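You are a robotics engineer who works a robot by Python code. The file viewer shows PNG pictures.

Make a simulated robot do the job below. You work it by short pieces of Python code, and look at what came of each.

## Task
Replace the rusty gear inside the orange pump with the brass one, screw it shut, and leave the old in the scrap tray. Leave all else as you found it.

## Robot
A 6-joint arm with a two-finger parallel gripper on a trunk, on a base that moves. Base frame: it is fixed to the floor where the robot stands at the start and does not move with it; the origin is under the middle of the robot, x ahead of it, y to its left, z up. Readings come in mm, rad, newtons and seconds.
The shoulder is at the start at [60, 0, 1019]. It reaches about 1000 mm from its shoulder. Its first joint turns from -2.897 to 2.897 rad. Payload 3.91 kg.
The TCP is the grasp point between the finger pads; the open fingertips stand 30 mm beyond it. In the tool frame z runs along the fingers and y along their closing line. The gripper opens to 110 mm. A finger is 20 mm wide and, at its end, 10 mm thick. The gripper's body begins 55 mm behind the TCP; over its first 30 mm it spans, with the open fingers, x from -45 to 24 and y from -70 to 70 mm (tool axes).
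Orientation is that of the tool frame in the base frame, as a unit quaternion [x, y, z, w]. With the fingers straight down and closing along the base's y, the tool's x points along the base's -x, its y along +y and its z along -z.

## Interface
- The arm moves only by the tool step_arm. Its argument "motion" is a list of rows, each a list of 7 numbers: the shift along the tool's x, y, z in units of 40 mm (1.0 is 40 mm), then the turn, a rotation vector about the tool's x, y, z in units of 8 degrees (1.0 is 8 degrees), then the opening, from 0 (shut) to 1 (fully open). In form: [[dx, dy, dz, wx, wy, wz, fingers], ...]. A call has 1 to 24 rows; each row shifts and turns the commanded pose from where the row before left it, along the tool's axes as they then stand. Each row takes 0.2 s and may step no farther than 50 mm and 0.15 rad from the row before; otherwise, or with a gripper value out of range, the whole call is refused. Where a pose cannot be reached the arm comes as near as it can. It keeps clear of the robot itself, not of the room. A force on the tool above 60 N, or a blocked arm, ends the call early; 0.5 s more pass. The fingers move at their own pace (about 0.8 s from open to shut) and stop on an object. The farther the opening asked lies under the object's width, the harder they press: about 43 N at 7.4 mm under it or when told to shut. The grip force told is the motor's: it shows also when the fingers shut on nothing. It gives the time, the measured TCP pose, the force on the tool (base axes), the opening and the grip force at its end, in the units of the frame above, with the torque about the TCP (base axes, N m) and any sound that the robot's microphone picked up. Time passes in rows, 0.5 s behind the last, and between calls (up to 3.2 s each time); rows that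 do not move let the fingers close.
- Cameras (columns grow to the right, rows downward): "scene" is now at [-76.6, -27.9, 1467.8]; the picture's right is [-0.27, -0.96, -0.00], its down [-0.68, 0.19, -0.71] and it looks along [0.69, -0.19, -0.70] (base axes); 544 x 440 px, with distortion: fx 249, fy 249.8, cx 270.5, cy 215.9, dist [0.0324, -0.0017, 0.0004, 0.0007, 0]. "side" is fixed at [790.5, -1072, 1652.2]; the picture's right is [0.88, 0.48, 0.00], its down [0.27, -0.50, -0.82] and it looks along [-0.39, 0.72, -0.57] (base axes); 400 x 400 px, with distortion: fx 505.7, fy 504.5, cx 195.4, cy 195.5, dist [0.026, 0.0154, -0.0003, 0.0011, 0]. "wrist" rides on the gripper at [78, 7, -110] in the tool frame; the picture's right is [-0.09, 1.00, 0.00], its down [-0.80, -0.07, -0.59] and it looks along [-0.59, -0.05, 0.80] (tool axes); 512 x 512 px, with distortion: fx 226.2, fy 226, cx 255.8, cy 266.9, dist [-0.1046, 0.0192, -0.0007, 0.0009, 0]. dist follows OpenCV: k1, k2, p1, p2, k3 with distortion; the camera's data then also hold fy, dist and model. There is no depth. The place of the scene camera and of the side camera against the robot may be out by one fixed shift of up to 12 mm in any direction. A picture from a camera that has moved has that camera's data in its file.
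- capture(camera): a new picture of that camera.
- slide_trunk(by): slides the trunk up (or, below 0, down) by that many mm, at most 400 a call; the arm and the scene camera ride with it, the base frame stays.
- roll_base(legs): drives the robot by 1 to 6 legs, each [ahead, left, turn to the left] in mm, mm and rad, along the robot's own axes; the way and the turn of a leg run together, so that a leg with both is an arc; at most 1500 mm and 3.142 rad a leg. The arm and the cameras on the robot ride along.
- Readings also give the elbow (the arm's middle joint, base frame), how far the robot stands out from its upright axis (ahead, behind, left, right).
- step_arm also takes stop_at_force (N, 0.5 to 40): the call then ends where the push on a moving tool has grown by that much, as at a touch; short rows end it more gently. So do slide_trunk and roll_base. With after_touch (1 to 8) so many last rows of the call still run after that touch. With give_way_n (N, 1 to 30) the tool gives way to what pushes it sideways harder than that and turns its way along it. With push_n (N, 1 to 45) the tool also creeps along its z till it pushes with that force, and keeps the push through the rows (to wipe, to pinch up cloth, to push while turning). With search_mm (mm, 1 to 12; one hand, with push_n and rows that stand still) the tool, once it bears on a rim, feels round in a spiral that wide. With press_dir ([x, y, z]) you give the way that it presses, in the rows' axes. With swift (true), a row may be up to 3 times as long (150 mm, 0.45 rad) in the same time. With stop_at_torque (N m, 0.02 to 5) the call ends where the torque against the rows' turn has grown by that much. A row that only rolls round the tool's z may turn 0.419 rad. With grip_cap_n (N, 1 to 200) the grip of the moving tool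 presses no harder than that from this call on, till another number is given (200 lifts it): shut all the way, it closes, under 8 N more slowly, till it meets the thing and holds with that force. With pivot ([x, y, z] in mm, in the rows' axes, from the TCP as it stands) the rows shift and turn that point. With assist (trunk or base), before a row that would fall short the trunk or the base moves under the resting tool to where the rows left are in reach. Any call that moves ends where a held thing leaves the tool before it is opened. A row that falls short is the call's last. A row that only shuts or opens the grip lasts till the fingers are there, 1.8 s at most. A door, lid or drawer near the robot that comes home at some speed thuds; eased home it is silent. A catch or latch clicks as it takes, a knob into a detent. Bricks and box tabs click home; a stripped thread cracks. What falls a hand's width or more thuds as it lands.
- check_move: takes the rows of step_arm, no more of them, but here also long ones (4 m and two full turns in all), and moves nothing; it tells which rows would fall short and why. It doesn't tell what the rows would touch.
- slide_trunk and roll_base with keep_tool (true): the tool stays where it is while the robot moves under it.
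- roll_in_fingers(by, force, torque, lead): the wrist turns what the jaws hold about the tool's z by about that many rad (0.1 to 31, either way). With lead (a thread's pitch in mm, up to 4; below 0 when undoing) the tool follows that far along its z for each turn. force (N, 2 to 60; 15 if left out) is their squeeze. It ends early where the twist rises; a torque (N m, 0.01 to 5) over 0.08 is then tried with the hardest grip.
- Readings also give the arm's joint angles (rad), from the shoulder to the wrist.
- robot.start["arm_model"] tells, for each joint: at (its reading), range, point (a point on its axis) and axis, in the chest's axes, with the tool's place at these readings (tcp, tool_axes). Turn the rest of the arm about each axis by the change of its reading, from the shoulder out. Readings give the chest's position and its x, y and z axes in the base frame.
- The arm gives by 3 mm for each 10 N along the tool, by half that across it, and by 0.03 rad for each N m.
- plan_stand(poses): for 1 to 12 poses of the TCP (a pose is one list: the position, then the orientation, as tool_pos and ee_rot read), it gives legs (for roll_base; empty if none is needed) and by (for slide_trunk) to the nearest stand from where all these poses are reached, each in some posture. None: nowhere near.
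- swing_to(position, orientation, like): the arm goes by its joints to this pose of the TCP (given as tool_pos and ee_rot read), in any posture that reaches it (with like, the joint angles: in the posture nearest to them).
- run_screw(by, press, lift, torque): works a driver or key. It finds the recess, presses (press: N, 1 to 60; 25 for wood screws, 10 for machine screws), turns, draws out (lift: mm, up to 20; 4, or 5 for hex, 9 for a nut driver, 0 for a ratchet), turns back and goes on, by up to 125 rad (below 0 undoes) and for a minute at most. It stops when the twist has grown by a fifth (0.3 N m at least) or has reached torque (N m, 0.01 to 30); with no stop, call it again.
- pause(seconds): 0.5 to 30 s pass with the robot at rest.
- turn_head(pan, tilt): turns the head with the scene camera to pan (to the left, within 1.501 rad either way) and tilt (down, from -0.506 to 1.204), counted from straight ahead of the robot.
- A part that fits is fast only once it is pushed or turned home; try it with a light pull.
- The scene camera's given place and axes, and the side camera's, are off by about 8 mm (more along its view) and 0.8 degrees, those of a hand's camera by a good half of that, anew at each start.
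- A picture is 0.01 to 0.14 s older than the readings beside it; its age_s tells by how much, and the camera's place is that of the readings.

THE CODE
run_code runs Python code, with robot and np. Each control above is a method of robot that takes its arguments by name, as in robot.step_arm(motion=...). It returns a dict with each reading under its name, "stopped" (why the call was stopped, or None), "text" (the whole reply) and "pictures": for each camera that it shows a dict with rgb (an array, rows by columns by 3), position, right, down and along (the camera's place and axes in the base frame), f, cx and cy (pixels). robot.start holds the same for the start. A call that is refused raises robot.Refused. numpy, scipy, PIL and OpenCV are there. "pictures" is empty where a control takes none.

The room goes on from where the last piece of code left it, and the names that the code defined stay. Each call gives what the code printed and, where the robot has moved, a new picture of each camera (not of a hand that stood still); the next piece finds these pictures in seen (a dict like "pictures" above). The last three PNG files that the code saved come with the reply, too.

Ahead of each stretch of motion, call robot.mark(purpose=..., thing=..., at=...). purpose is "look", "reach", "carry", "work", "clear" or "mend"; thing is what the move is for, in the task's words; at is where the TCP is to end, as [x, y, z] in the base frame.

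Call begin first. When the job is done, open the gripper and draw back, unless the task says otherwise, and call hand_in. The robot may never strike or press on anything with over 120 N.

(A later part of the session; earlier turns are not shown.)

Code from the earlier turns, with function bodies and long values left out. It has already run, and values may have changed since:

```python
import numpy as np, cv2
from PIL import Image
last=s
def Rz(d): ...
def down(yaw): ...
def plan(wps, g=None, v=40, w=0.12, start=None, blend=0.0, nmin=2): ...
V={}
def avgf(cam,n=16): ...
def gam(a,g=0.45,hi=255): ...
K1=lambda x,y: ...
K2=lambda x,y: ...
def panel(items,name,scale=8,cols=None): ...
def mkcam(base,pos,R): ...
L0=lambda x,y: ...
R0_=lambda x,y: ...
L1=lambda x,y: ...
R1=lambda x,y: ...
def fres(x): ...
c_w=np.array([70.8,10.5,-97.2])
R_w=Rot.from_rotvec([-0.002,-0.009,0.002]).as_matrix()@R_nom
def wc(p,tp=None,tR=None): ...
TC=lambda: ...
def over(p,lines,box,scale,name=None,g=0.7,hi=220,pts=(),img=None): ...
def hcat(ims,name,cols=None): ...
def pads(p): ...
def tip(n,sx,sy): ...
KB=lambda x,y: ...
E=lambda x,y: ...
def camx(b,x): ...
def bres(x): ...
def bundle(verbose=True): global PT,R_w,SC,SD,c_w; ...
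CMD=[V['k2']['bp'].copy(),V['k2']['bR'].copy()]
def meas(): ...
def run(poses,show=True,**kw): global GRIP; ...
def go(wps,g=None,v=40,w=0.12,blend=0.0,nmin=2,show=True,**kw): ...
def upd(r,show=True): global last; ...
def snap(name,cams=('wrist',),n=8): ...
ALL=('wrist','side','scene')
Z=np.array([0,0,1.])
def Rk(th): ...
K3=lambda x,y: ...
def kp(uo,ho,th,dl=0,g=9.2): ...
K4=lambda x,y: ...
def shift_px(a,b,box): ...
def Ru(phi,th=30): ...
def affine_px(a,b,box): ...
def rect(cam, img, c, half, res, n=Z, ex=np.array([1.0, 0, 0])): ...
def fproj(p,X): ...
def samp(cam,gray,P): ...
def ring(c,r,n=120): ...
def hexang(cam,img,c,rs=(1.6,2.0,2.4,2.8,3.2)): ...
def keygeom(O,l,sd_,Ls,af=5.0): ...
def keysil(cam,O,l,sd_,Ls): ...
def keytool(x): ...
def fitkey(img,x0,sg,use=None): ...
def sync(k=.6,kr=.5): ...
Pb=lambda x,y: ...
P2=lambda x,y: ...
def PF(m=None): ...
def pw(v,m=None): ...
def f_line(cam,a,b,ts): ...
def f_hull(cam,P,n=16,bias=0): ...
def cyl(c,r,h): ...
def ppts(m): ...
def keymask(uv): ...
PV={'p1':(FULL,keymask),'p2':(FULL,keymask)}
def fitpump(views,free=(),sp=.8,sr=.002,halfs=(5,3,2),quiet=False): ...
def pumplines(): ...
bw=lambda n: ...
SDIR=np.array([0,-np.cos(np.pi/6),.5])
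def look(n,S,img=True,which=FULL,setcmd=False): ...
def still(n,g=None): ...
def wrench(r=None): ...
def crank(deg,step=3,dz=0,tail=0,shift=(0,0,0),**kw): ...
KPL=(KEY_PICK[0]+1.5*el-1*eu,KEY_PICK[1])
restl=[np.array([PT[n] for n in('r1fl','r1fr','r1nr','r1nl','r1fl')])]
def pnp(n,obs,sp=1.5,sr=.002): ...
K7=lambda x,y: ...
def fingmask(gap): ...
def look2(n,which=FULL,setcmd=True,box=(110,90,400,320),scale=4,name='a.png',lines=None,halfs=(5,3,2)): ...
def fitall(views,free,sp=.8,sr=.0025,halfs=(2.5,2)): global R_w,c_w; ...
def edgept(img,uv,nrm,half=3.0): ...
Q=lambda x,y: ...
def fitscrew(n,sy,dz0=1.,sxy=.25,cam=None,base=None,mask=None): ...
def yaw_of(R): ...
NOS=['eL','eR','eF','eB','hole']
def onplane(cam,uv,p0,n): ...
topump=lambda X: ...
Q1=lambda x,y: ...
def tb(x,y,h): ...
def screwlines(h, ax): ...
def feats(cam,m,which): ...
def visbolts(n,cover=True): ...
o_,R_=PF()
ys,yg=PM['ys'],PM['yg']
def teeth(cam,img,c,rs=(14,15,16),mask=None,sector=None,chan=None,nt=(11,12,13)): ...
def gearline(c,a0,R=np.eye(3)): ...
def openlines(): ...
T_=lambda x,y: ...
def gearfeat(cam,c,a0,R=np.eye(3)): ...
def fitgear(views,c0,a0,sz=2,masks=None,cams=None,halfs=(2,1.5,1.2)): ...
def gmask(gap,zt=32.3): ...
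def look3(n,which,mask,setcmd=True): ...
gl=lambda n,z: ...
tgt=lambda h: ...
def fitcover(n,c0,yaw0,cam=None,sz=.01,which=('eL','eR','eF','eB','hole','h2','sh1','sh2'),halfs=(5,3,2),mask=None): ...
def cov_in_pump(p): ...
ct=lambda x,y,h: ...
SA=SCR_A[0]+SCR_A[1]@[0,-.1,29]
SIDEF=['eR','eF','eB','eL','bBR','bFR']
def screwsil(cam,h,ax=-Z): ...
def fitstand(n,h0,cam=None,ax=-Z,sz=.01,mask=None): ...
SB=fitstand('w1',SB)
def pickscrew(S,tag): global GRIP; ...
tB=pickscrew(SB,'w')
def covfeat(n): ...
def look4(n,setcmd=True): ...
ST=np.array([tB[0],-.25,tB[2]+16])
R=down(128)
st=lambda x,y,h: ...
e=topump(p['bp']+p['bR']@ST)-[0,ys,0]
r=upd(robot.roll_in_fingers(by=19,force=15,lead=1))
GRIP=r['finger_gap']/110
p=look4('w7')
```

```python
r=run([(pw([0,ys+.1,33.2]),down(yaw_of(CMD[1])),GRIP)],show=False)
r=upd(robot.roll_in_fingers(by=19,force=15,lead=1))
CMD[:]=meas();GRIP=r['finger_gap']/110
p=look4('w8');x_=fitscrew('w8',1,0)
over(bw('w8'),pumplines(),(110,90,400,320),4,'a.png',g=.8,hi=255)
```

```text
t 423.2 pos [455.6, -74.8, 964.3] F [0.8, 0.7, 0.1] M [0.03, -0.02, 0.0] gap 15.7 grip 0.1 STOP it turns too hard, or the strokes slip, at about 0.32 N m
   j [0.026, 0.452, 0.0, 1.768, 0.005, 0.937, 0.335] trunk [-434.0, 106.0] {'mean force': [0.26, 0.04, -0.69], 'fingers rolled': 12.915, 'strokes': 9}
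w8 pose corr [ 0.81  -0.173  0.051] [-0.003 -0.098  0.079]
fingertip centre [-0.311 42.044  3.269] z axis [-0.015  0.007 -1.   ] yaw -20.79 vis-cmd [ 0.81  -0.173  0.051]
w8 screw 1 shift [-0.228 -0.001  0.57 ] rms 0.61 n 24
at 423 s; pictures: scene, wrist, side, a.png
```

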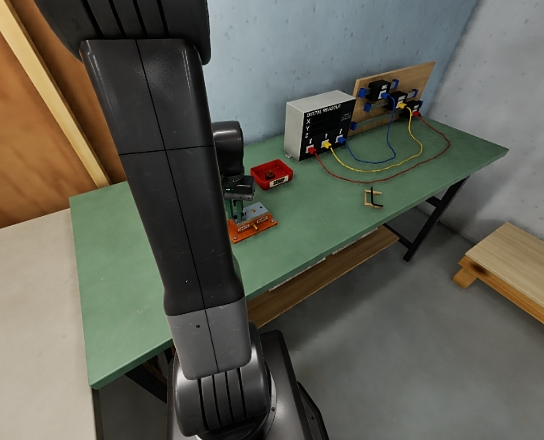

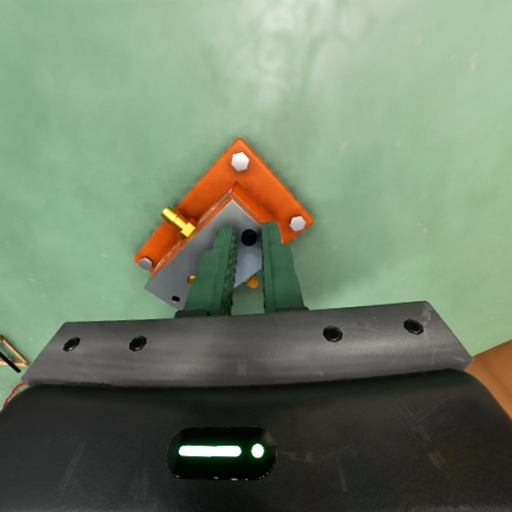

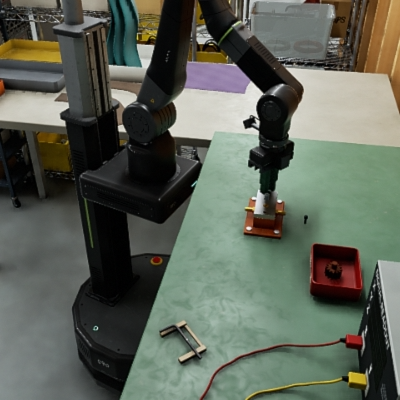

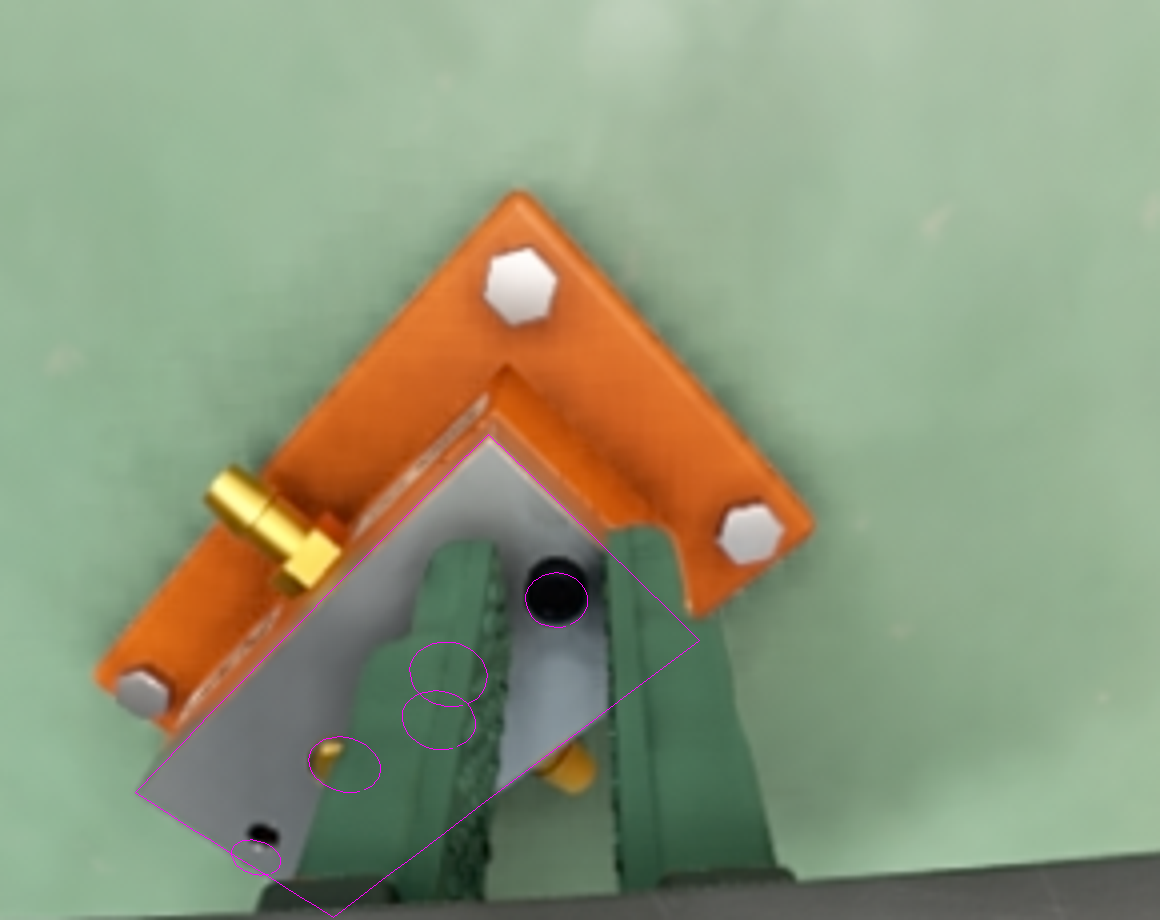

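```python
R=down(25)
robot.mark(purpose='reach',thing='near screw',at=list(SA+30.8*Z))
ps=[(CMD[0]+h*Z,CMD[1],16/110) for h in(5,16)]
ps+=plan([(pw([10,38,54]),down(-14)),(pw([88,5,44]),down(20)),(SA+58*Z,R),(SA+42*Z,R)],g=16/110,v=22,w=.14,blend=.7,start=ps[-1][:2])
r=run(ps)
SIDEF=['eR','eF','eB','eL','bBR','bFR','hole']
p=look3('x1',SIDEF,fingmask(16))
SA=fitstand('x1',SA);print('in tool',(SA-p['bp'])@p['bR'])
over(bw('x1'),screwlines(SA,-Z),(215,185,285,255),10,'b.png',g=.7,hi=180)
```

```text
t 425.9 pos [564.9, -84.4, 937.1] F [-0.5, -0.8, 0.2] M [0.03, 0.02, 0.02] gap 15.7 grip 0.0 STOP None
   j [0.038, 0.682, 0.0, 1.475, -0.002, 0.977, -0.476] trunk [-434.0, 106.0] {"joints allow a turn about the tool's z of": [3.491, -2.443]}
   meas-cmd [ 1.451 -0.6   -1.076] [-0.037 -0.36   0.182]
x1 pose corr [-1.012  0.571  1.225] [-0.329  0.015 -0.038]
fingertip centre [100.506  -1.15  -23.025] z axis [ 0.006 -0.006 -1.   ] yaw 7.6 vis-cmd [ 0.439 -0.029  0.149]
x1 screw [563.087 -84.443 896.9  ] d [-0.83   0.368  0.   ] rms 0.57
in tool [ 1.096  1.25  42.137]
at 426 s; pictures: scene, wrist, side, b.png
```

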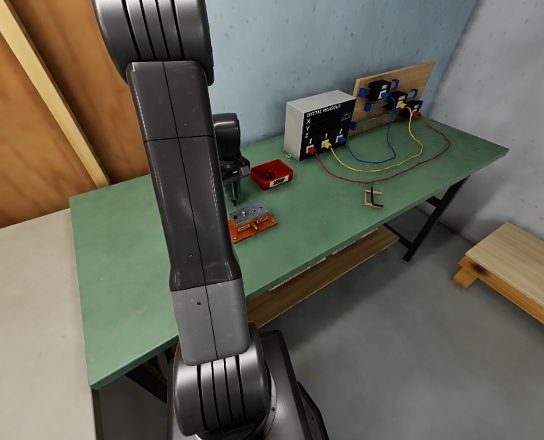

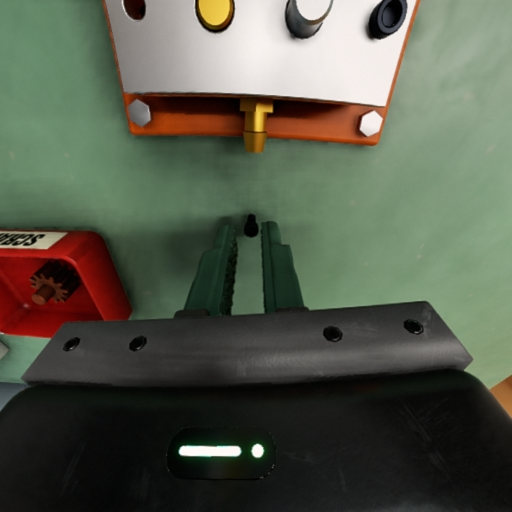

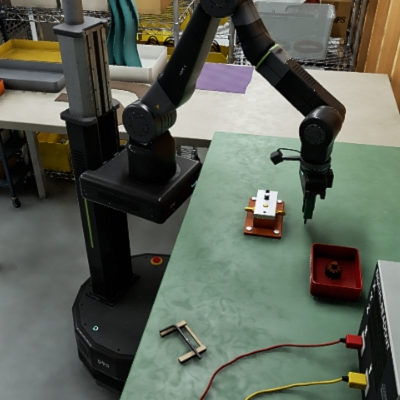

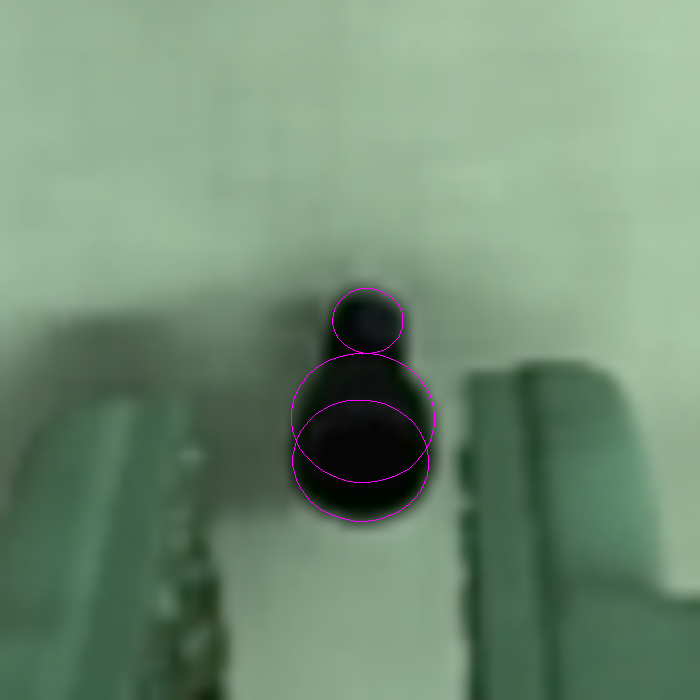

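```python
V['x1']['f32']=avgf('wrist',24)
e=(CMD[0]-SA)*[1,1,0]*.3
go([(SA+e+39*Z,R),(SA+e+31.5*Z,R)],v=4,show=False)
p=look3('x2',SIDEF,fingmask(16));SA=fitstand('x2',SA);tA=(SA-p['bp'])@p['bR'];print('in tool',tA)
if abs(tA[0])>.9 or abs(tA[1]+.2)>.6:
    run([(CMD[0]+CMD[1]@[.7*tA[0],.7*(tA[1]+.2),0],CMD[1],GRIP)],show=False)
    p=look3('x2',SIDEF,fingmask(16));SA=fitstand('x2',SA);tA=(SA-p['bp'])@p['bR'];print('in tool',tA)
r=run(still(4,5.2/110));snap('x3')
assert 8<r['finger_gap']<9.5
ST=np.array([tA[0],-.25,tA[2]+16]);R=down(35)
robot.mark(purpose='carry',thing='near screw into its hole',at=list(pw([0,-ys,36])))
r=go([(CMD[0]+35*Z,CMD[1]),(pw([75,-10,60]),down(30)),(st(0,-ys,14),R),(st(0,-ys,4),R)],v=22,blend=.7,show=False)
p=look4('x4');e=topump(p['bp']+p['bR']@ST)-[0,-ys,0];print('tip',e)
r=go((st(.4*e[0],-ys+.4*e[1],1.2),R),v=2,show=False)
p=look4('x5');e=topump(p['bp']+p['bR']@ST)-[0,-ys,0];print('tip',e)
hcat([over(mkcam(V[n],c_w,R_w),screwlines(tA,[0,0,1]) if n<'x4' else [],(215,195,285,265),7,g=.7,hi=200) for n in('x2','x3','x4','x5')],'a.png',2)
fitscrew('x5',1,0)
```

```text
x2 pose corr [-0.344  0.238  1.184] [-0.22   0.015  0.034]
fingertip centre [ 99.364   0.071 -33.468] z axis [-0.002 -0.004 -1.   ] yaw 7.56 vis-cmd [-0.321  0.479  0.206]
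x2 screw [562.994 -84.401 896.9  ] d [-0.093  0.042  0.   ] rms 0.83
in tool [ 0.152 -0.13  31.708]
t 428.3 pos [562.7, -84.1, 927.1] F [0.1, -0.3, -0.1] M [0.02, 0.0, 0.02] gap 8.8 grip 21.2 STOP None
   j [0.038, 0.7, 0.0, 1.48, 0.0, 0.965, -0.476] trunk [-434.0, 106.0] {'mean force': [0.05, -0.02, -0.15], "joints allow a turn about the tool's z of": [3.491, -2.443]}
   meas-cmd [ 0.262  0.196 -1.351] [ 0.307  0.122 -0.034]
x4 pose corr [-0.025  0.755 -0.028] [-0.081  0.011  0.118]
fingertip centre [ -1.373 -40.818  22.482] z axis [-0.003  0.008 -1.   ] yaw 34.78 vis-cmd [-1.476 -0.061  0.773]
tip [-1.455  0.803  4.772]
x5 pose corr [-0.34  -0.025  0.12 ] [-0.17  -0.029  0.074]
fingertip centre [  1.22  -40.417  17.472] z axis [ 0.002 -0.002 -1.   ] yaw 35.24 vis-cmd [ 1.36   1.287 -1.436]
tip [ 1.179  0.996 -0.235]
x5 screw 1 shift [-0.084  0.122  0.192] rms 0.4 n 24
at 432 s; pictures: scene, wrist, side, a.png
```

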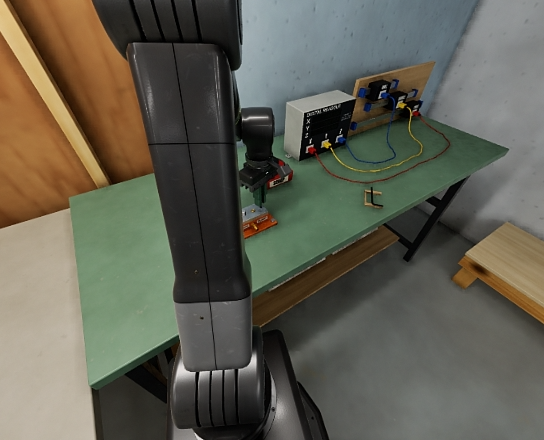

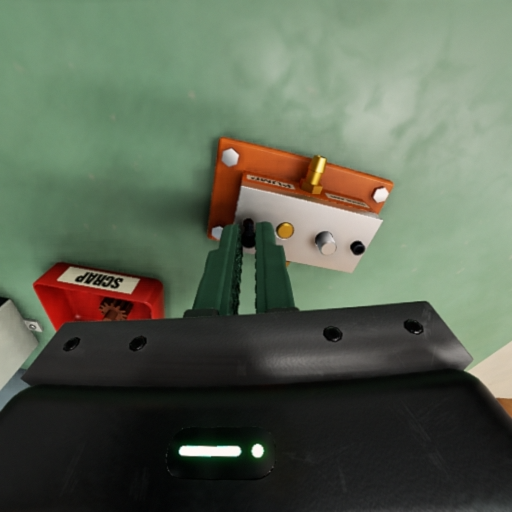

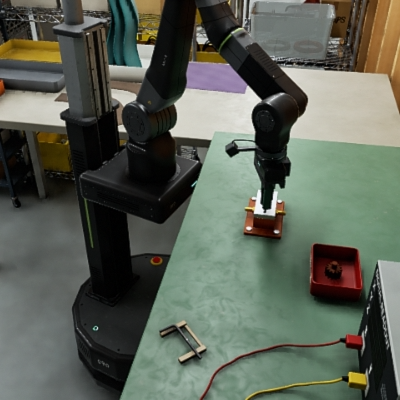

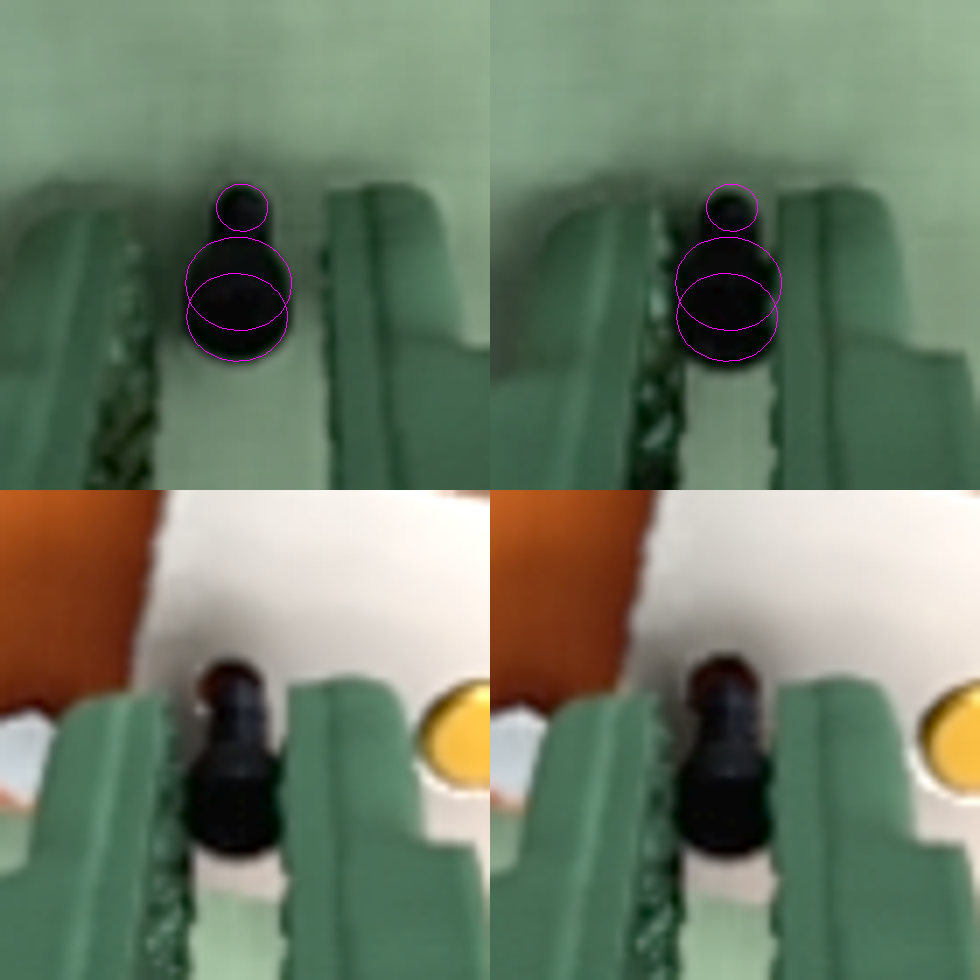

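```python
print(last['contact_force'])
def nudge(d_pump,**kw): return run([(CMD[0]+R_@np.array(d_pump,float),CMD[1],GRIP)],show=False,**kw)
nudge([-.75*e[0],-.75*e[1],0.3])
p=look4('x6');e=topump(p['bp']+p['bR']@ST)-[0,-ys,0];print('tip',e)
d=R_@np.array([-.6*e[0],-.6*e[1],0])
r=go([(CMD[0]+d-.3*Z,CMD[1]),(CMD[0]+d-(14+e[2])*Z,CMD[1])],v=1.8,stop_at_force=3)
p=look4('x7');e=topump(p['bp']+p['bR']@ST)-[0,-ys,0];print('tip',e)
hcat([over(mkcam(V[n],c_w,R_w),[],(215,195,285,265),7,g=.7,hi=200) for n in('x6','x7')],'a.png')
```

```text
[-0.4, -0.2, -0.1]
x6 pose corr [0.243 0.494 0.641] [-0.078 -0.042  0.119]
fingertip centre [  0.024 -42.013  18.042] z axis [ 0.003 -0.001 -1.   ] yaw 35.29 vis-cmd [-0.049 -0.952  0.27 ]
tip [-0.005 -0.574  0.335]
t 435.0 pos [480.8, -155.3, 965.8] F [-0.4, 0.8, -0.9] M [0.01, -0.01, 0.0] gap 8.8 grip 20.9 STOP stopped in row 10: the force on the tool changed by as much as was asked; the commanded pose now lies on the row's line, as far along as the tool got
   j [0.206, 0.525, 0.0, 1.644, 0.0, 0.969, -0.82] trunk [-434.0, 106.0] {"joints allow a turn about the tool's z of": [3.84, -2.094], 'stopped in row 10': "the force on the tool changed by as much as was asked; the commanded pose now lies on the row's line, as far along as the tool got"}
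   meas [ 481.077 -154.258  966.427]
x7 pose corr [0.014 0.466 0.495] [-0.109 -0.03   0.042]
fingertip centre [  0.269 -41.613   4.847] z axis [ 0.002 -0.001 -1.   ] yaw 35.21 vis-cmd [0.014 0.466 0.495]
tip [  0.234  -0.182 -12.86 ]
at 435 s; pictures: scene, wrist, side, a.png
```

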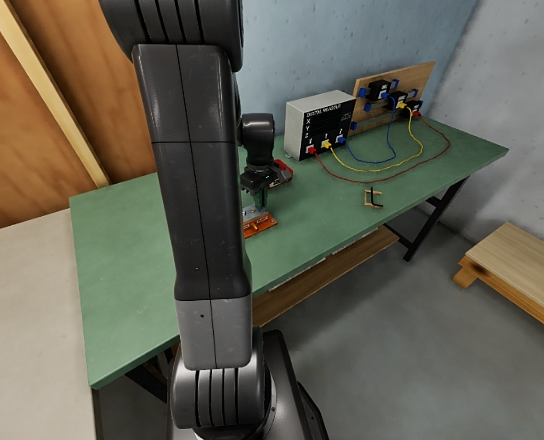

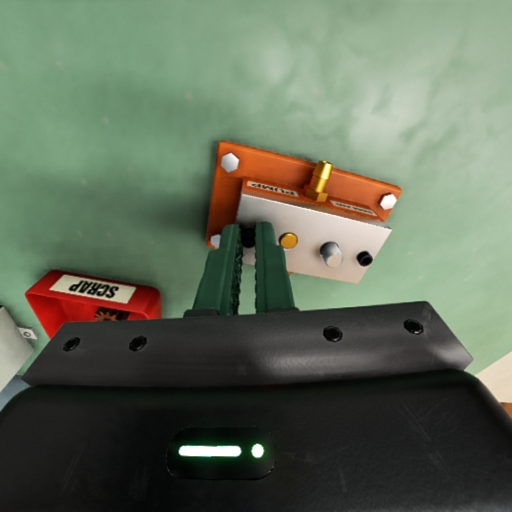

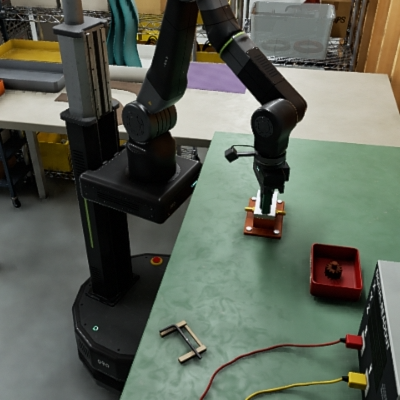

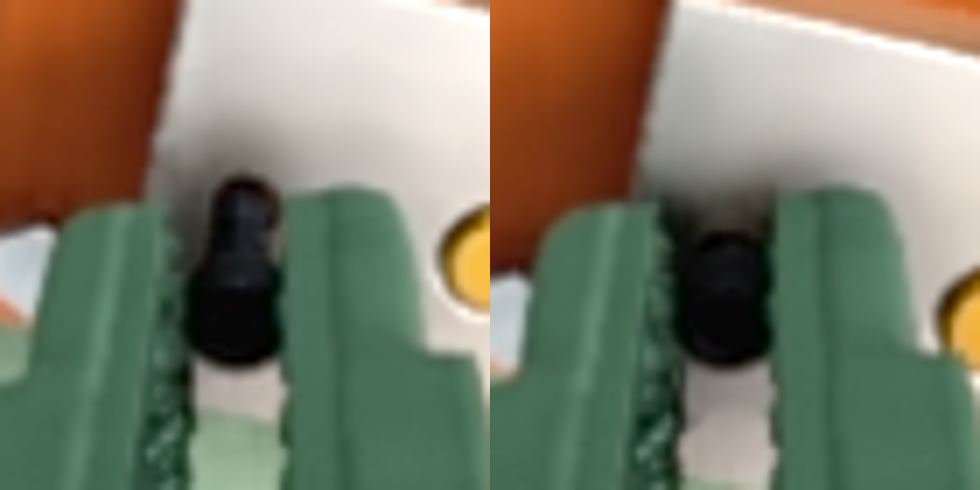

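```python
robot.mark(purpose='work',thing='screw in the near screw',at=list(pw([0,-ys,31.5])))
r=upd(robot.roll_in_fingers(by=31,force=15,lead=.75))
if not r['stopped']:
    r=upd(robot.roll_in_fingers(by=8,force=15,lead=.5))
CMD[:]=meas();GRIP=r['finger_gap']/110
p=look4('x8');x_=fitscrew('x8',-1,0);x_=fitscrew('x8',1,0)
over(bw('x8'),pumplines(),(110,90,400,320),4,'a.png',g=.8,hi=255)
S1=pw([0,-ys,6]);S2=pw([0,ys,6])
hexang(bw('x1'),V['x1']['f32'],S2+.3*Z,(2.4,2.8,3.2))
hcat([Image.fromarray(gam(rect(bw(n),V[n].get('f32',V[n]['rgb']),S2+.3*Z,7,30),.8,110)) for n in('x1','x8')],'b.png')
```

```text
t 494.3 pos [479.8, -154.9, 963.6] F [0.1, -0.8, -0.3] M [0.02, 0.02, -0.01] gap 16.8 grip 0.0 STOP None
   j [0.208, 0.534, 0.0, 1.639, 0.002, 0.976, 2.697] trunk [-434.0, 106.0] {'mean force': [-0.18, 0.12, -0.38], 'fingers rolled': 28.623, 'strokes': 10}
t 523.4 pos [480.2, -154.8, 965.3] F [0.6, 0.8, 0.4] M [0.04, 0.01, -0.01] gap 15.9 grip 0.0 STOP it turns too hard, or the strokes slip, at about 0.34 N m
   j [0.208, 0.538, 0.0, 1.627, 0.005, 1.0, -0.136] trunk [-434.0, 106.0] {'mean force': [0.15, 0.2, -0.78], 'fingers rolled': 3.473, 'strokes': 6}
x8 pose corr [1.159 0.445 1.059] [-0.127 -0.033 -0.024]
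fingertip centre [ -0.147 -41.601   4.536] z axis [-0.019  0.007 -1.   ] yaw -4.26 vis-cmd [1.159 0.445 1.059]
x8 screw -1 shift [-0.071  0.187  0.367] rms 0.48 n 24
x8 screw 1 shift [-0.209  0.137  0.116] rms 0.34 n 24
 r 2.4 mean 27.8 h6 1.09 bright at 32.0 h1 (17.7-10.5j)
 r 2.8 mean 20.4 h6 1.95 bright at 49.1 h1 (9.9-7j)
 r 3.2 mean 37.7 h6 2.59 bright at 49.6 h1 (6.3-13.6j)
at 523 s; pictures: scene, wrist, side, a.png, b.png
```

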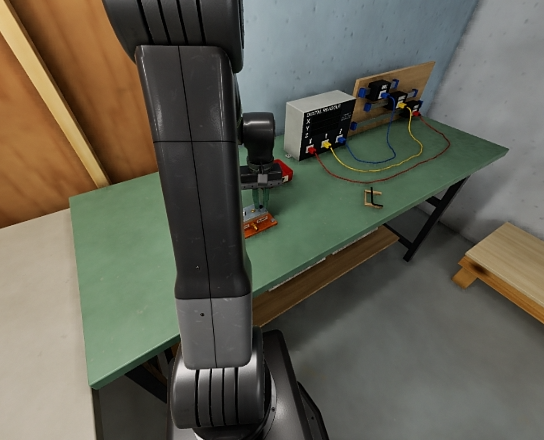

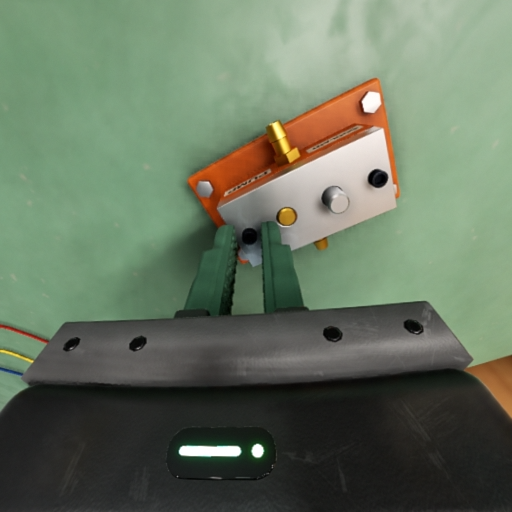

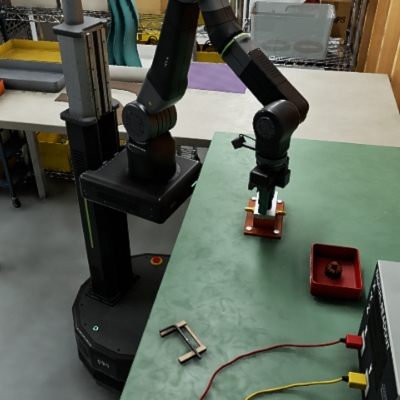

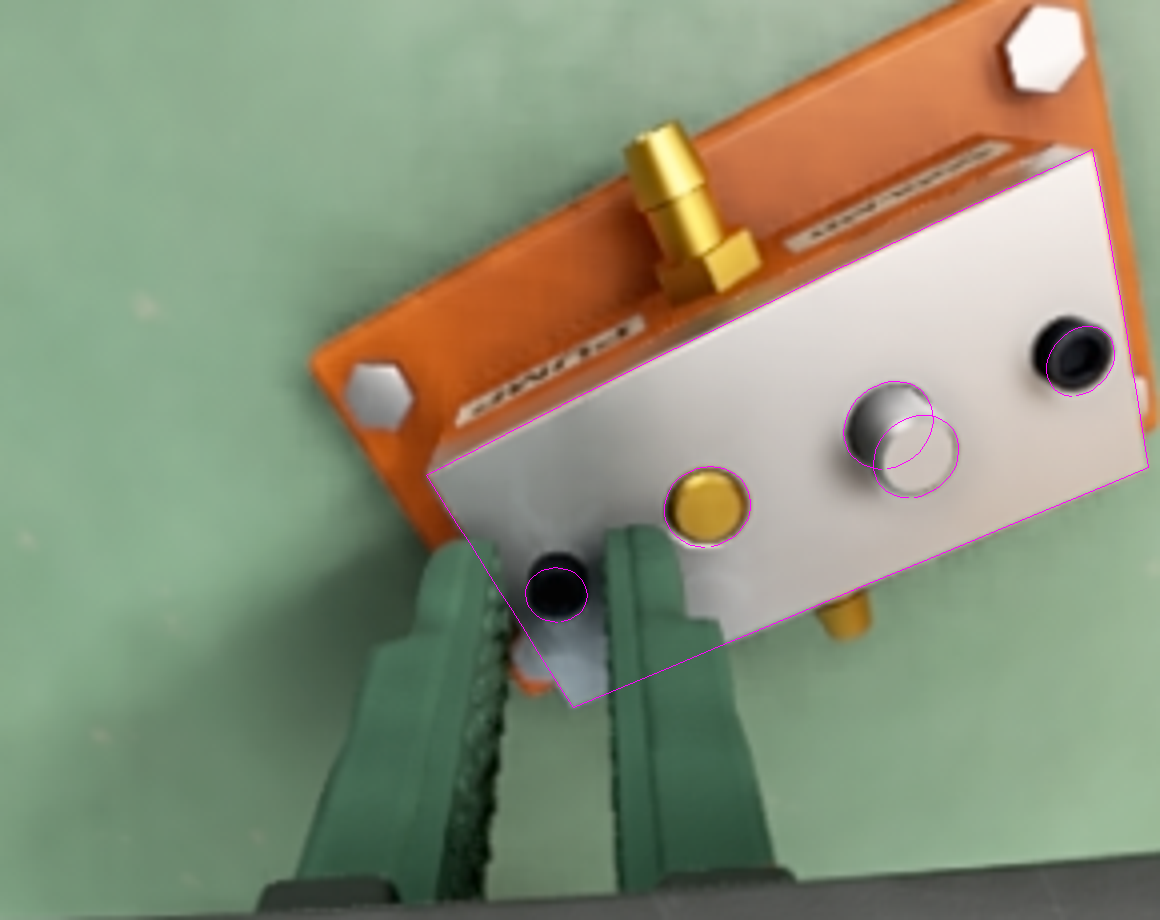

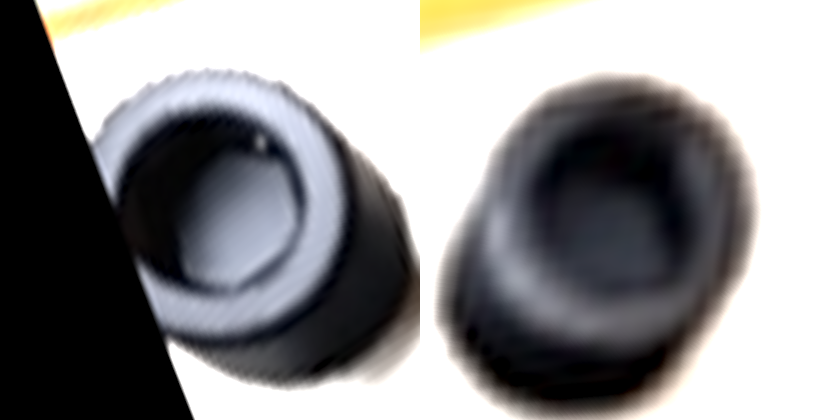

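```python
robot.mark(purpose='reach',thing='hex key',at=list(KPL[0]))
pre=KPL[0]-16*KPL[1][:,2]+2*Z
ps=[(CMD[0]+h*Z,CMD[1],16/110) for h in(5,14)]
ps+=plan([(np.array([484,-200,990.]),Rz(20)@Rk(4)),(pre-30*KPL[1][:,2]+8*Z,KPL[1]),(pre,KPL[1])],g=10/110,v=38,w=.13,blend=.8,start=ps[-1][:2])
r=run(ps)
p=snap('m1',ALL,n=12)
xm=fitkey(p['rgb'],[41.8,1.0,43.5,0,0,0,32.6,-.3],[3,3,1.5,.5,1,3,.2,.2]);xm=fitkey(p['rgb'],np.r_[xm[:2],43.5,0,0,xm[5],32.6,-.3],[3,3,1.5,.5,1,3,.2,.2])
x6=fitkey(V['k6']['rgb'],[41.8,0,25.6,0,0,0,32.6,-.3],[3,.3,.7,.5,1,3,.2,.2])
def keyl(x): O,l,sd_=keytool(x);return [np.array([O+90*l,O,O+x[6]*sd_])]
hcat([over(mkcam(p,c_w,R_w),keyl(xm),(180,140,320,280),5),over(wc(p),restl,(180,140,320,280),5)],'a.png')
```

```text
t 526.8 pos [494.9, -529.2, 928.0] F [-0.7, 0.5, -0.3] M [0.02, 0.01, 0.0] gap 9.2 grip 0.1 STOP None
   j [0.653, 1.014, 0.0, 1.049, -0.595, 1.07, 0.136] trunk [-434.0, 106.0] {"joints allow a turn about the tool's z of": [2.793, -3.142]}
   meas-cmd [-0.336 -2.861 -1.411] [ 0.199 -0.025  0.097]
key [43.784  3.093 41.411  0.164  1.028 -0.125 32.728 -0.256] tip [ 44.015 -25.297  57.692] rms 0.17
key [43.8    3.108 41.299  0.16   0.953 -0.063 32.72  -0.272] tip [ 44.04  -25.275  57.578] rms 0.17
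key [41.897  0.133 25.62   0.025  0.488  0.061 32.625 -0.348] tip [ 42.066 -28.129  41.92 ] rms 0.12
at 527 s; pictures: scene, wrist, side, a.png
```

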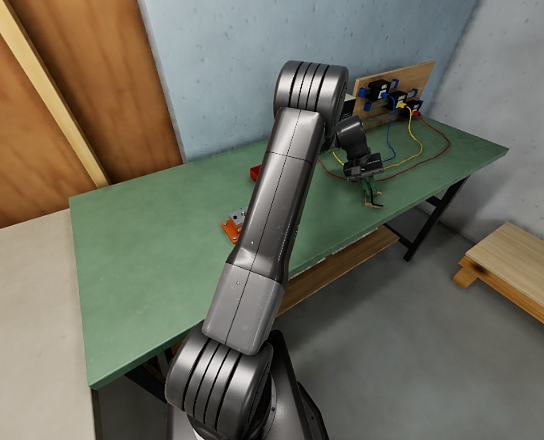

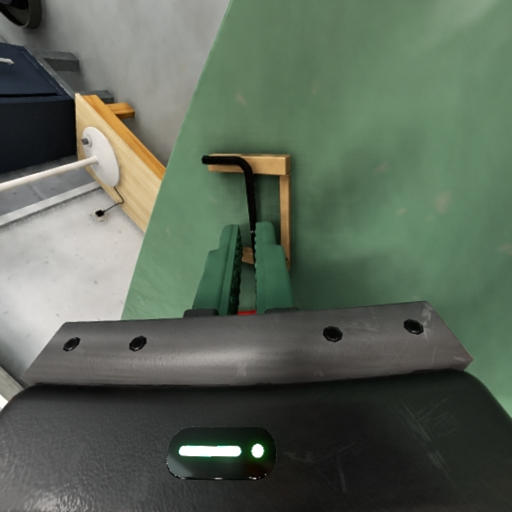

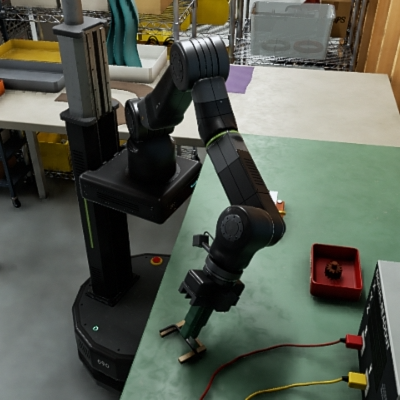

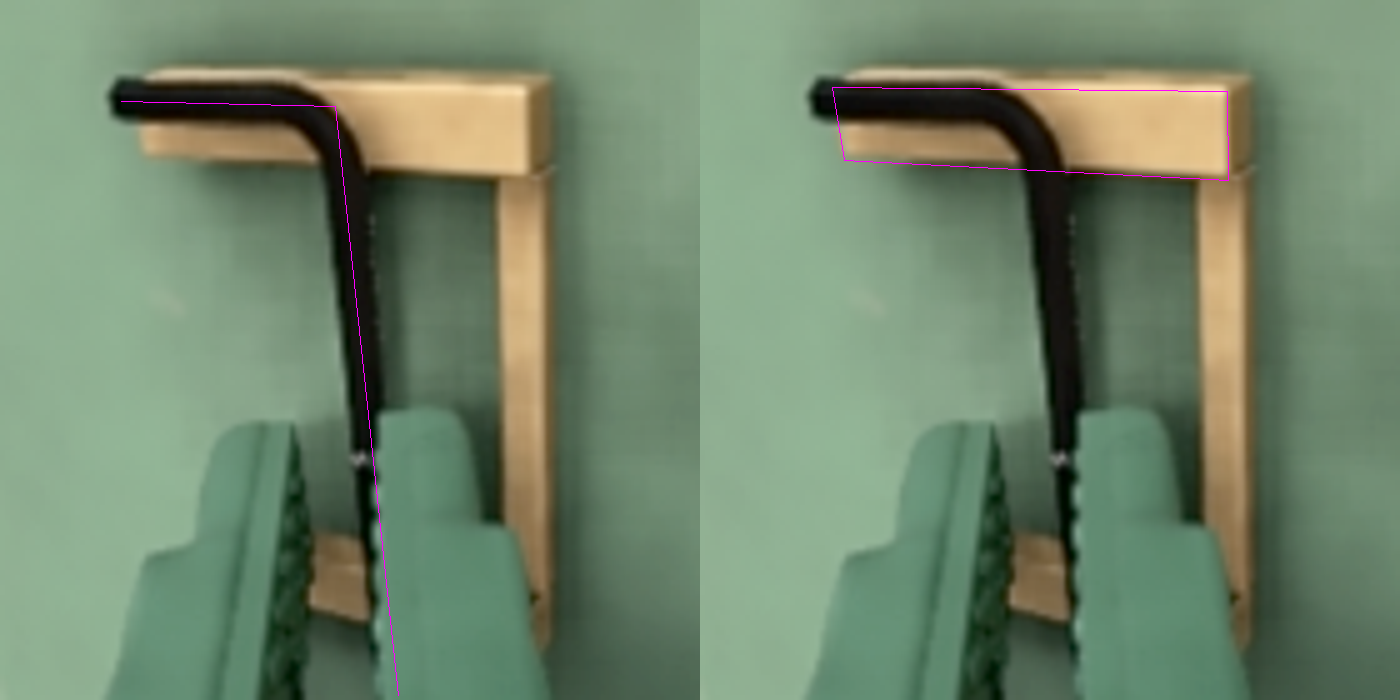

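```python
sync(1,0);P0,Rr=CMD[0].copy(),CMD[1].copy()
r=go([(P0+Rr@[0,2.3,5],Rr),(P0+Rr@[0,1.7,15.5],Rr)],v=3.5,stop_at_force=4)
p=snap('m2');xm=fitkey(p['rgb'],[43.8,1.4,25.8,0,0,0,32.6,-.3],[3,3,1.,.5,1,3,.2,.2])
r=run([(CMD[0]+CMD[1]@[0,float(np.clip(xm[1]-.1,-1,2)),0],CMD[1],0.0)]*4)
p=snap('m3');xk=fitkey(p['rgb'],[xm[0],0,xm[2],0,0,0,32.6,-.3],[3,.3,.7,.5,1,3,.2,.2]);KEY_PICK2=(CMD[0].copy(),CMD[1].copy())
hcat([over(mkcam(V['m2'],c_w,R_w),keyl(xm),(180,140,320,280),5),over(mkcam(p,c_w,R_w),keyl(xk),(180,140,320,280),5)],'a.png')
```

```text
t 528.2 pos [490.4, -533.1, 914.2] F [0.3, 0.8, 1.0] M [0.0, -0.02, 0.03] gap 9.2 grip 0.1 STOP None
   j [0.661, 1.031, 0.0, 1.059, -0.604, 1.044, 0.147] trunk [-434.0, 106.0] {"joints allow a turn about the tool's z of": [2.793, -3.142]}
   meas-cmd [-2.14   1.259  0.623] [ 0.199 -0.025  0.097]
key [42.655  0.939 25.234  0.099  0.983  0.569 32.694 -0.325] tip [ 43.216 -27.4    41.527] rms 0.14
t 529.6 pos [490.7, -532.8, 914.0] F [0.6, 0.2, 1.4] M [-0.02, -0.01, 0.01] gap 4.1 grip 42.8 STOP None
   j [0.661, 1.031, 0.0, 1.059, -0.606, 1.044, 0.148] trunk [-434.0, 106.0] {'mean force': [-0.06, 0.34, 2.6], "joints allow a turn about the tool's z of": [2.793, -3.142]}
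   meas-cmd [-2.205  0.888  0.869] [0.092 0.003 0.105]
key [42.571  0.187 25.11   0.212  0.466 -0.063 32.68  -0.342] tip [ 42.672 -28.175  41.345] rms 0.12
at 530 s; pictures: scene, wrist, side, a.png
```

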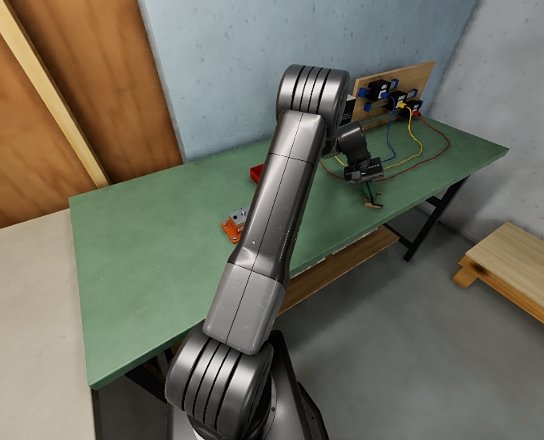

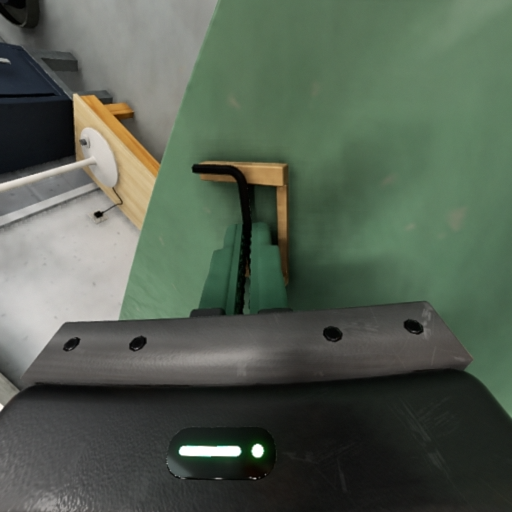

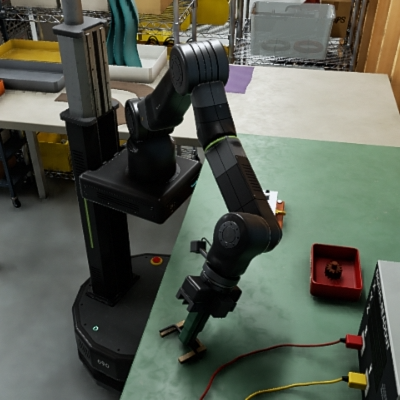

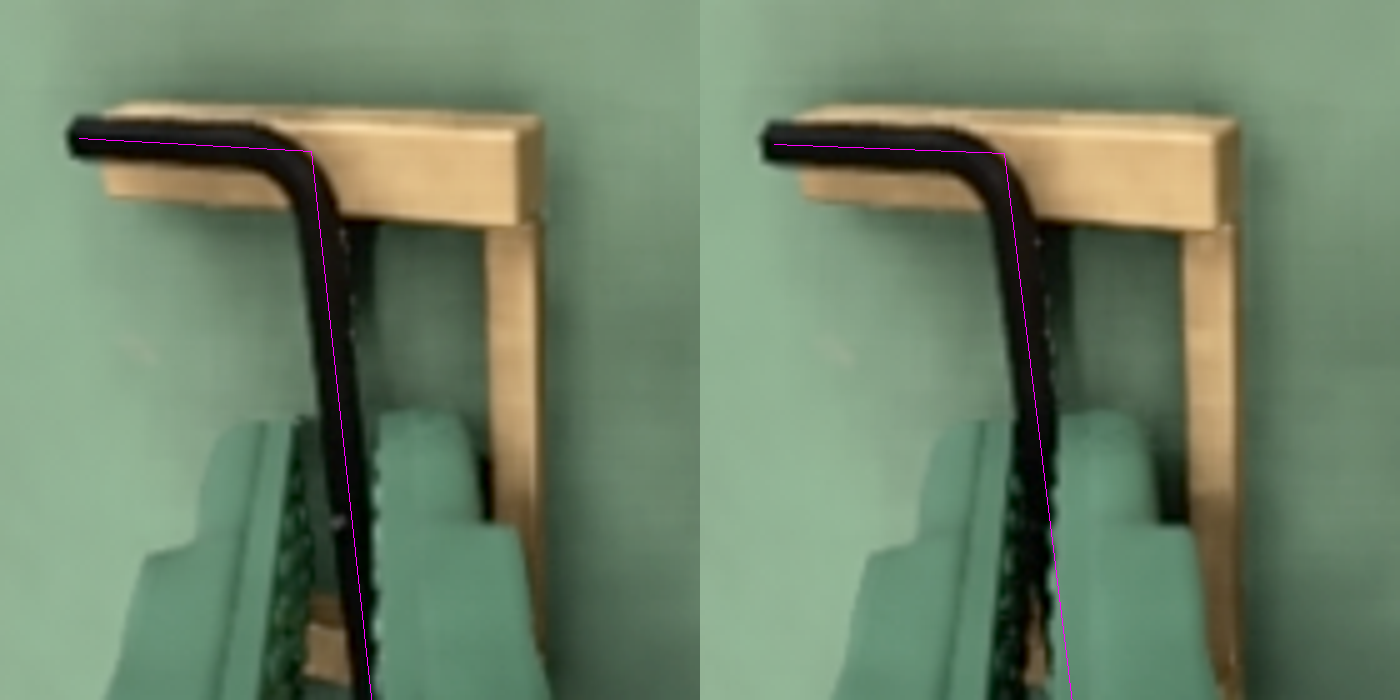

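```python
sync(.9,.3);O,l,sd_=keytool(xk);TIP=np.array([42.65,-28.15,41.6])
robot.mark(purpose='carry',thing='hex key to the near screw',at=list(S1-Ru(76)@TIP))
R=Ru(55,58)
r=go([(CMD[0]+35*Z,CMD[1]),(np.array([490,-400,1015.]),Ru(58,98)),(S1+[14,-32,14]-R@TIP,R)],v=35,w=0.12,blend=1.0)
def look(n,S,img=True,setcmd=False):
    p=snap(n,('wrist',),n=12);PV[n]=(['eL','eR','eF','eB','s1','s2']+visbolts(n),keymask);fitpump([n],sp=1.0,quiet=True)
    z=p['bR'][:,2];p['e']=p['bp']+p['bR']@TIP-S;print('tip - S',p['e'],'phi',np.degrees(np.arctan2(z[1],z[0])).round(1),'axis',p['bR']@SDIR)
    if setcmd: CMD[:]=[p['bp'].copy(),p['bR'].copy()]
    if img: over(bw(n),[np.array([O+30*l,O,TIP])@p['bR'].T+p['bp']],(150,120,280,240),7,'a.png',g=.6,hi=200)
    return p
p=look('n1',S1,img=False,setcmd=True);p['f32']=avgf('wrist',32)
d=fitscrew('n1',-1,0,sxy=1)*[1,1,0]
hexang(bw('n1'),p['f32'],S1+d-1.5*Z)
hcat([Image.fromarray(gam(rect(bw('n1'),p['f32'],S1+d,6.5,40)-8,.9,70)),Image.fromarray(gam(rect(bw('p1'),V['p1']['f32'],S1,6.5,40)-8,.9,70))],'a.png')
```

```text
t 532.7 pos [532.2, -209.6, 1000.7] F [0.2, 0.4, -0.8] M [0.04, -0.03, 0.0] gap 4.1 grip 43.1 STOP None
   j [0.524, 0.613, 0.0, 1.367, 0.609, 1.178, -0.155] trunk [-434.0, 106.0] {"joints allow a turn about the tool's z of": [3.142, -2.793]}
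   meas-cmd [ 1.48   0.024 -0.593] [-0.022 -0.09  -0.124]
n1 pose corr [0.373 0.559 1.674] [-0.018  0.039  0.003]
tip - S [ 15.947 -31.377  15.033] phi 54.8 axis [-0.269 -0.385 -0.883]
n1 screw -1 shift [-0.097 -0.078  0.562] rms 0.33 n 24
 r 1.6 mean 33.4 h6 0.72 bright at 56.0 h1 (2.4-1.9j)
 r 2.0 mean 28.4 h6 1.17 bright at 55.7 h1 (1.2-3.5j)
 r 2.4 mean 23.2 h6 0.99 bright at 58.6 h1 (-1.2-7.4j)
 r 2.8 mean 25.6 h6 0.21 bright at 55.6 h1 (-5.2-12.2j)
 r 3.2 mean 35.7 h6 1.08 bright at 34.2 h1 (-8.4-12.5j)
at 533 s; pictures: scene, wrist, side, a.png
```

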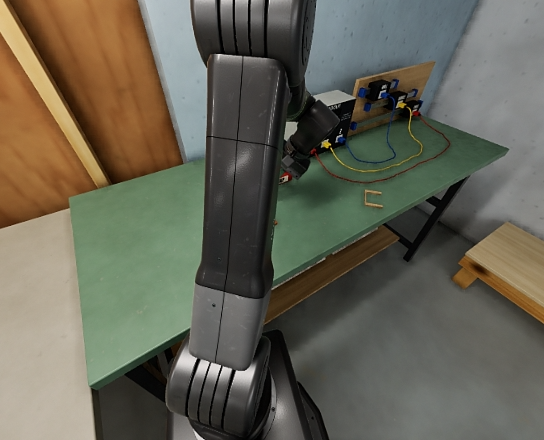

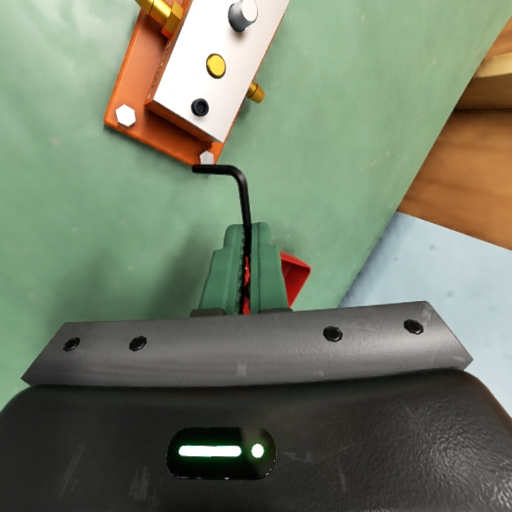

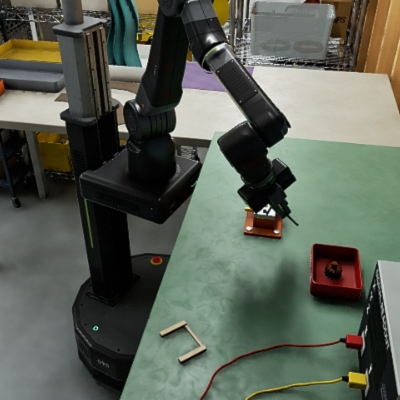

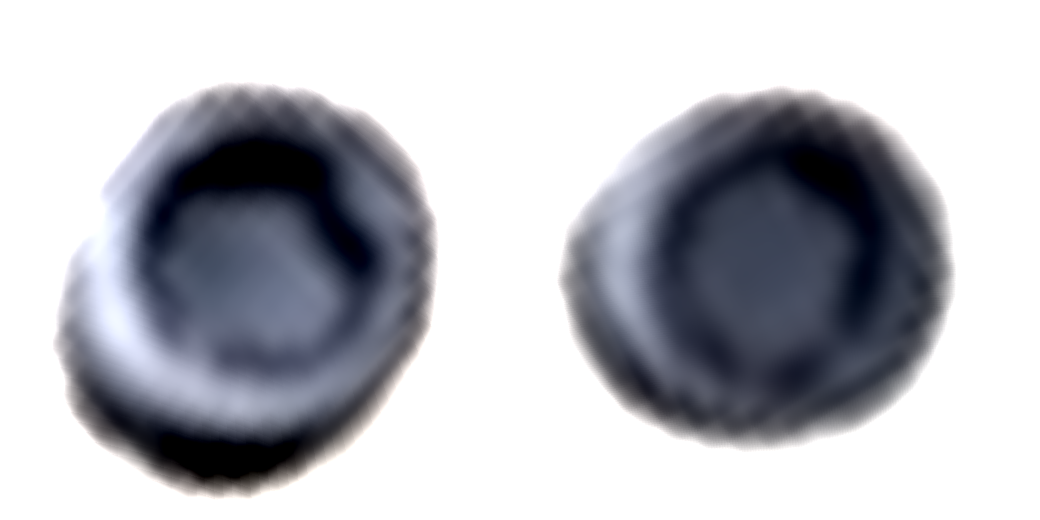

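```python
for n,S in(('p4',S1),('p5',S1),('p6',S1),('p7',S1),('q2',S2),('q3',S2)):
    PV[n]=(['eL','eR','eF','eB','s1','s2']+visbolts(n),keymask);fitpump([n],sp=1,quiet=True);q=V[n];print('   ',q['bp']+q['bR']@[42.07,-28.1,41.9]-S)
R=Ru(87)
r=go([(S1+[2,-4,10]-Ru(83,33)@TIP,Ru(83,33)),(S1+4*Z-R@TIP,R)],v=10,w=.11,blend=.5)
p=look('n2',S1,setcmd=True)
xk2=fitkey(p['rgb'],xk,[2,.3,.3,1,1,1,.01,.3])
```

```text
p4 pose corr [ 0.538 -0.006  0.215] [0.061 0.178 0.071]
    [ 0.505  0.205 -3.128]
p5 pose corr [ 0.481  0.578 -0.269] [0.039 0.148 0.083]
    [ 0.696  0.269 -3.442]
p6 pose corr [0.504 0.993 0.548] [-0.068  0.049 -0.329]
    [ 0.459  0.062 -3.542]
p7 pose corr [ 0.057 -0.618  0.003] [ 0.044  0.02  -0.645]
    [ 0.293 -0.248 -3.51 ]
q2 pose corr [-0.163  0.102  0.1  ] [-0.089  0.336  0.143]
    [ 0.613  0.378 -3.591]
q3 pose corr [-0.089 -0.157  0.053] [ 0.021  0.066 -0.234]
    [ 0.708  0.645 -3.665]
t 534.6 pos [522.7, -178.4, 986.3] F [0.5, -0.3, -0.5] M [0.0, -0.01, 0.0] gap 4.1 grip 42.4 STOP None
   j [0.593, 0.859, 0.0, 1.169, 0.859, 1.745, -0.675] trunk [-434.0, 106.0] {"joints allow a turn about the tool's z of": [3.665, -2.269]}
   meas-cmd [-0.149 -0.276 -1.057] [ 0.056 -0.115 -0.243]
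n2 pose corr [ 0.089 -0.864  0.759] [-0.145 -0.108 -0.229]
tip - S [ 0.318 -0.87   3.503] phi 86.4 axis [ 0.004 -0.002 -1.   ]
key [42.592  0.321 25.12   0.458  0.327  0.155 32.68  -0.323] tip [ 42.761 -28.11   41.233] rms 0.09
at 535 s; pictures: scene, wrist, side, a.png
```

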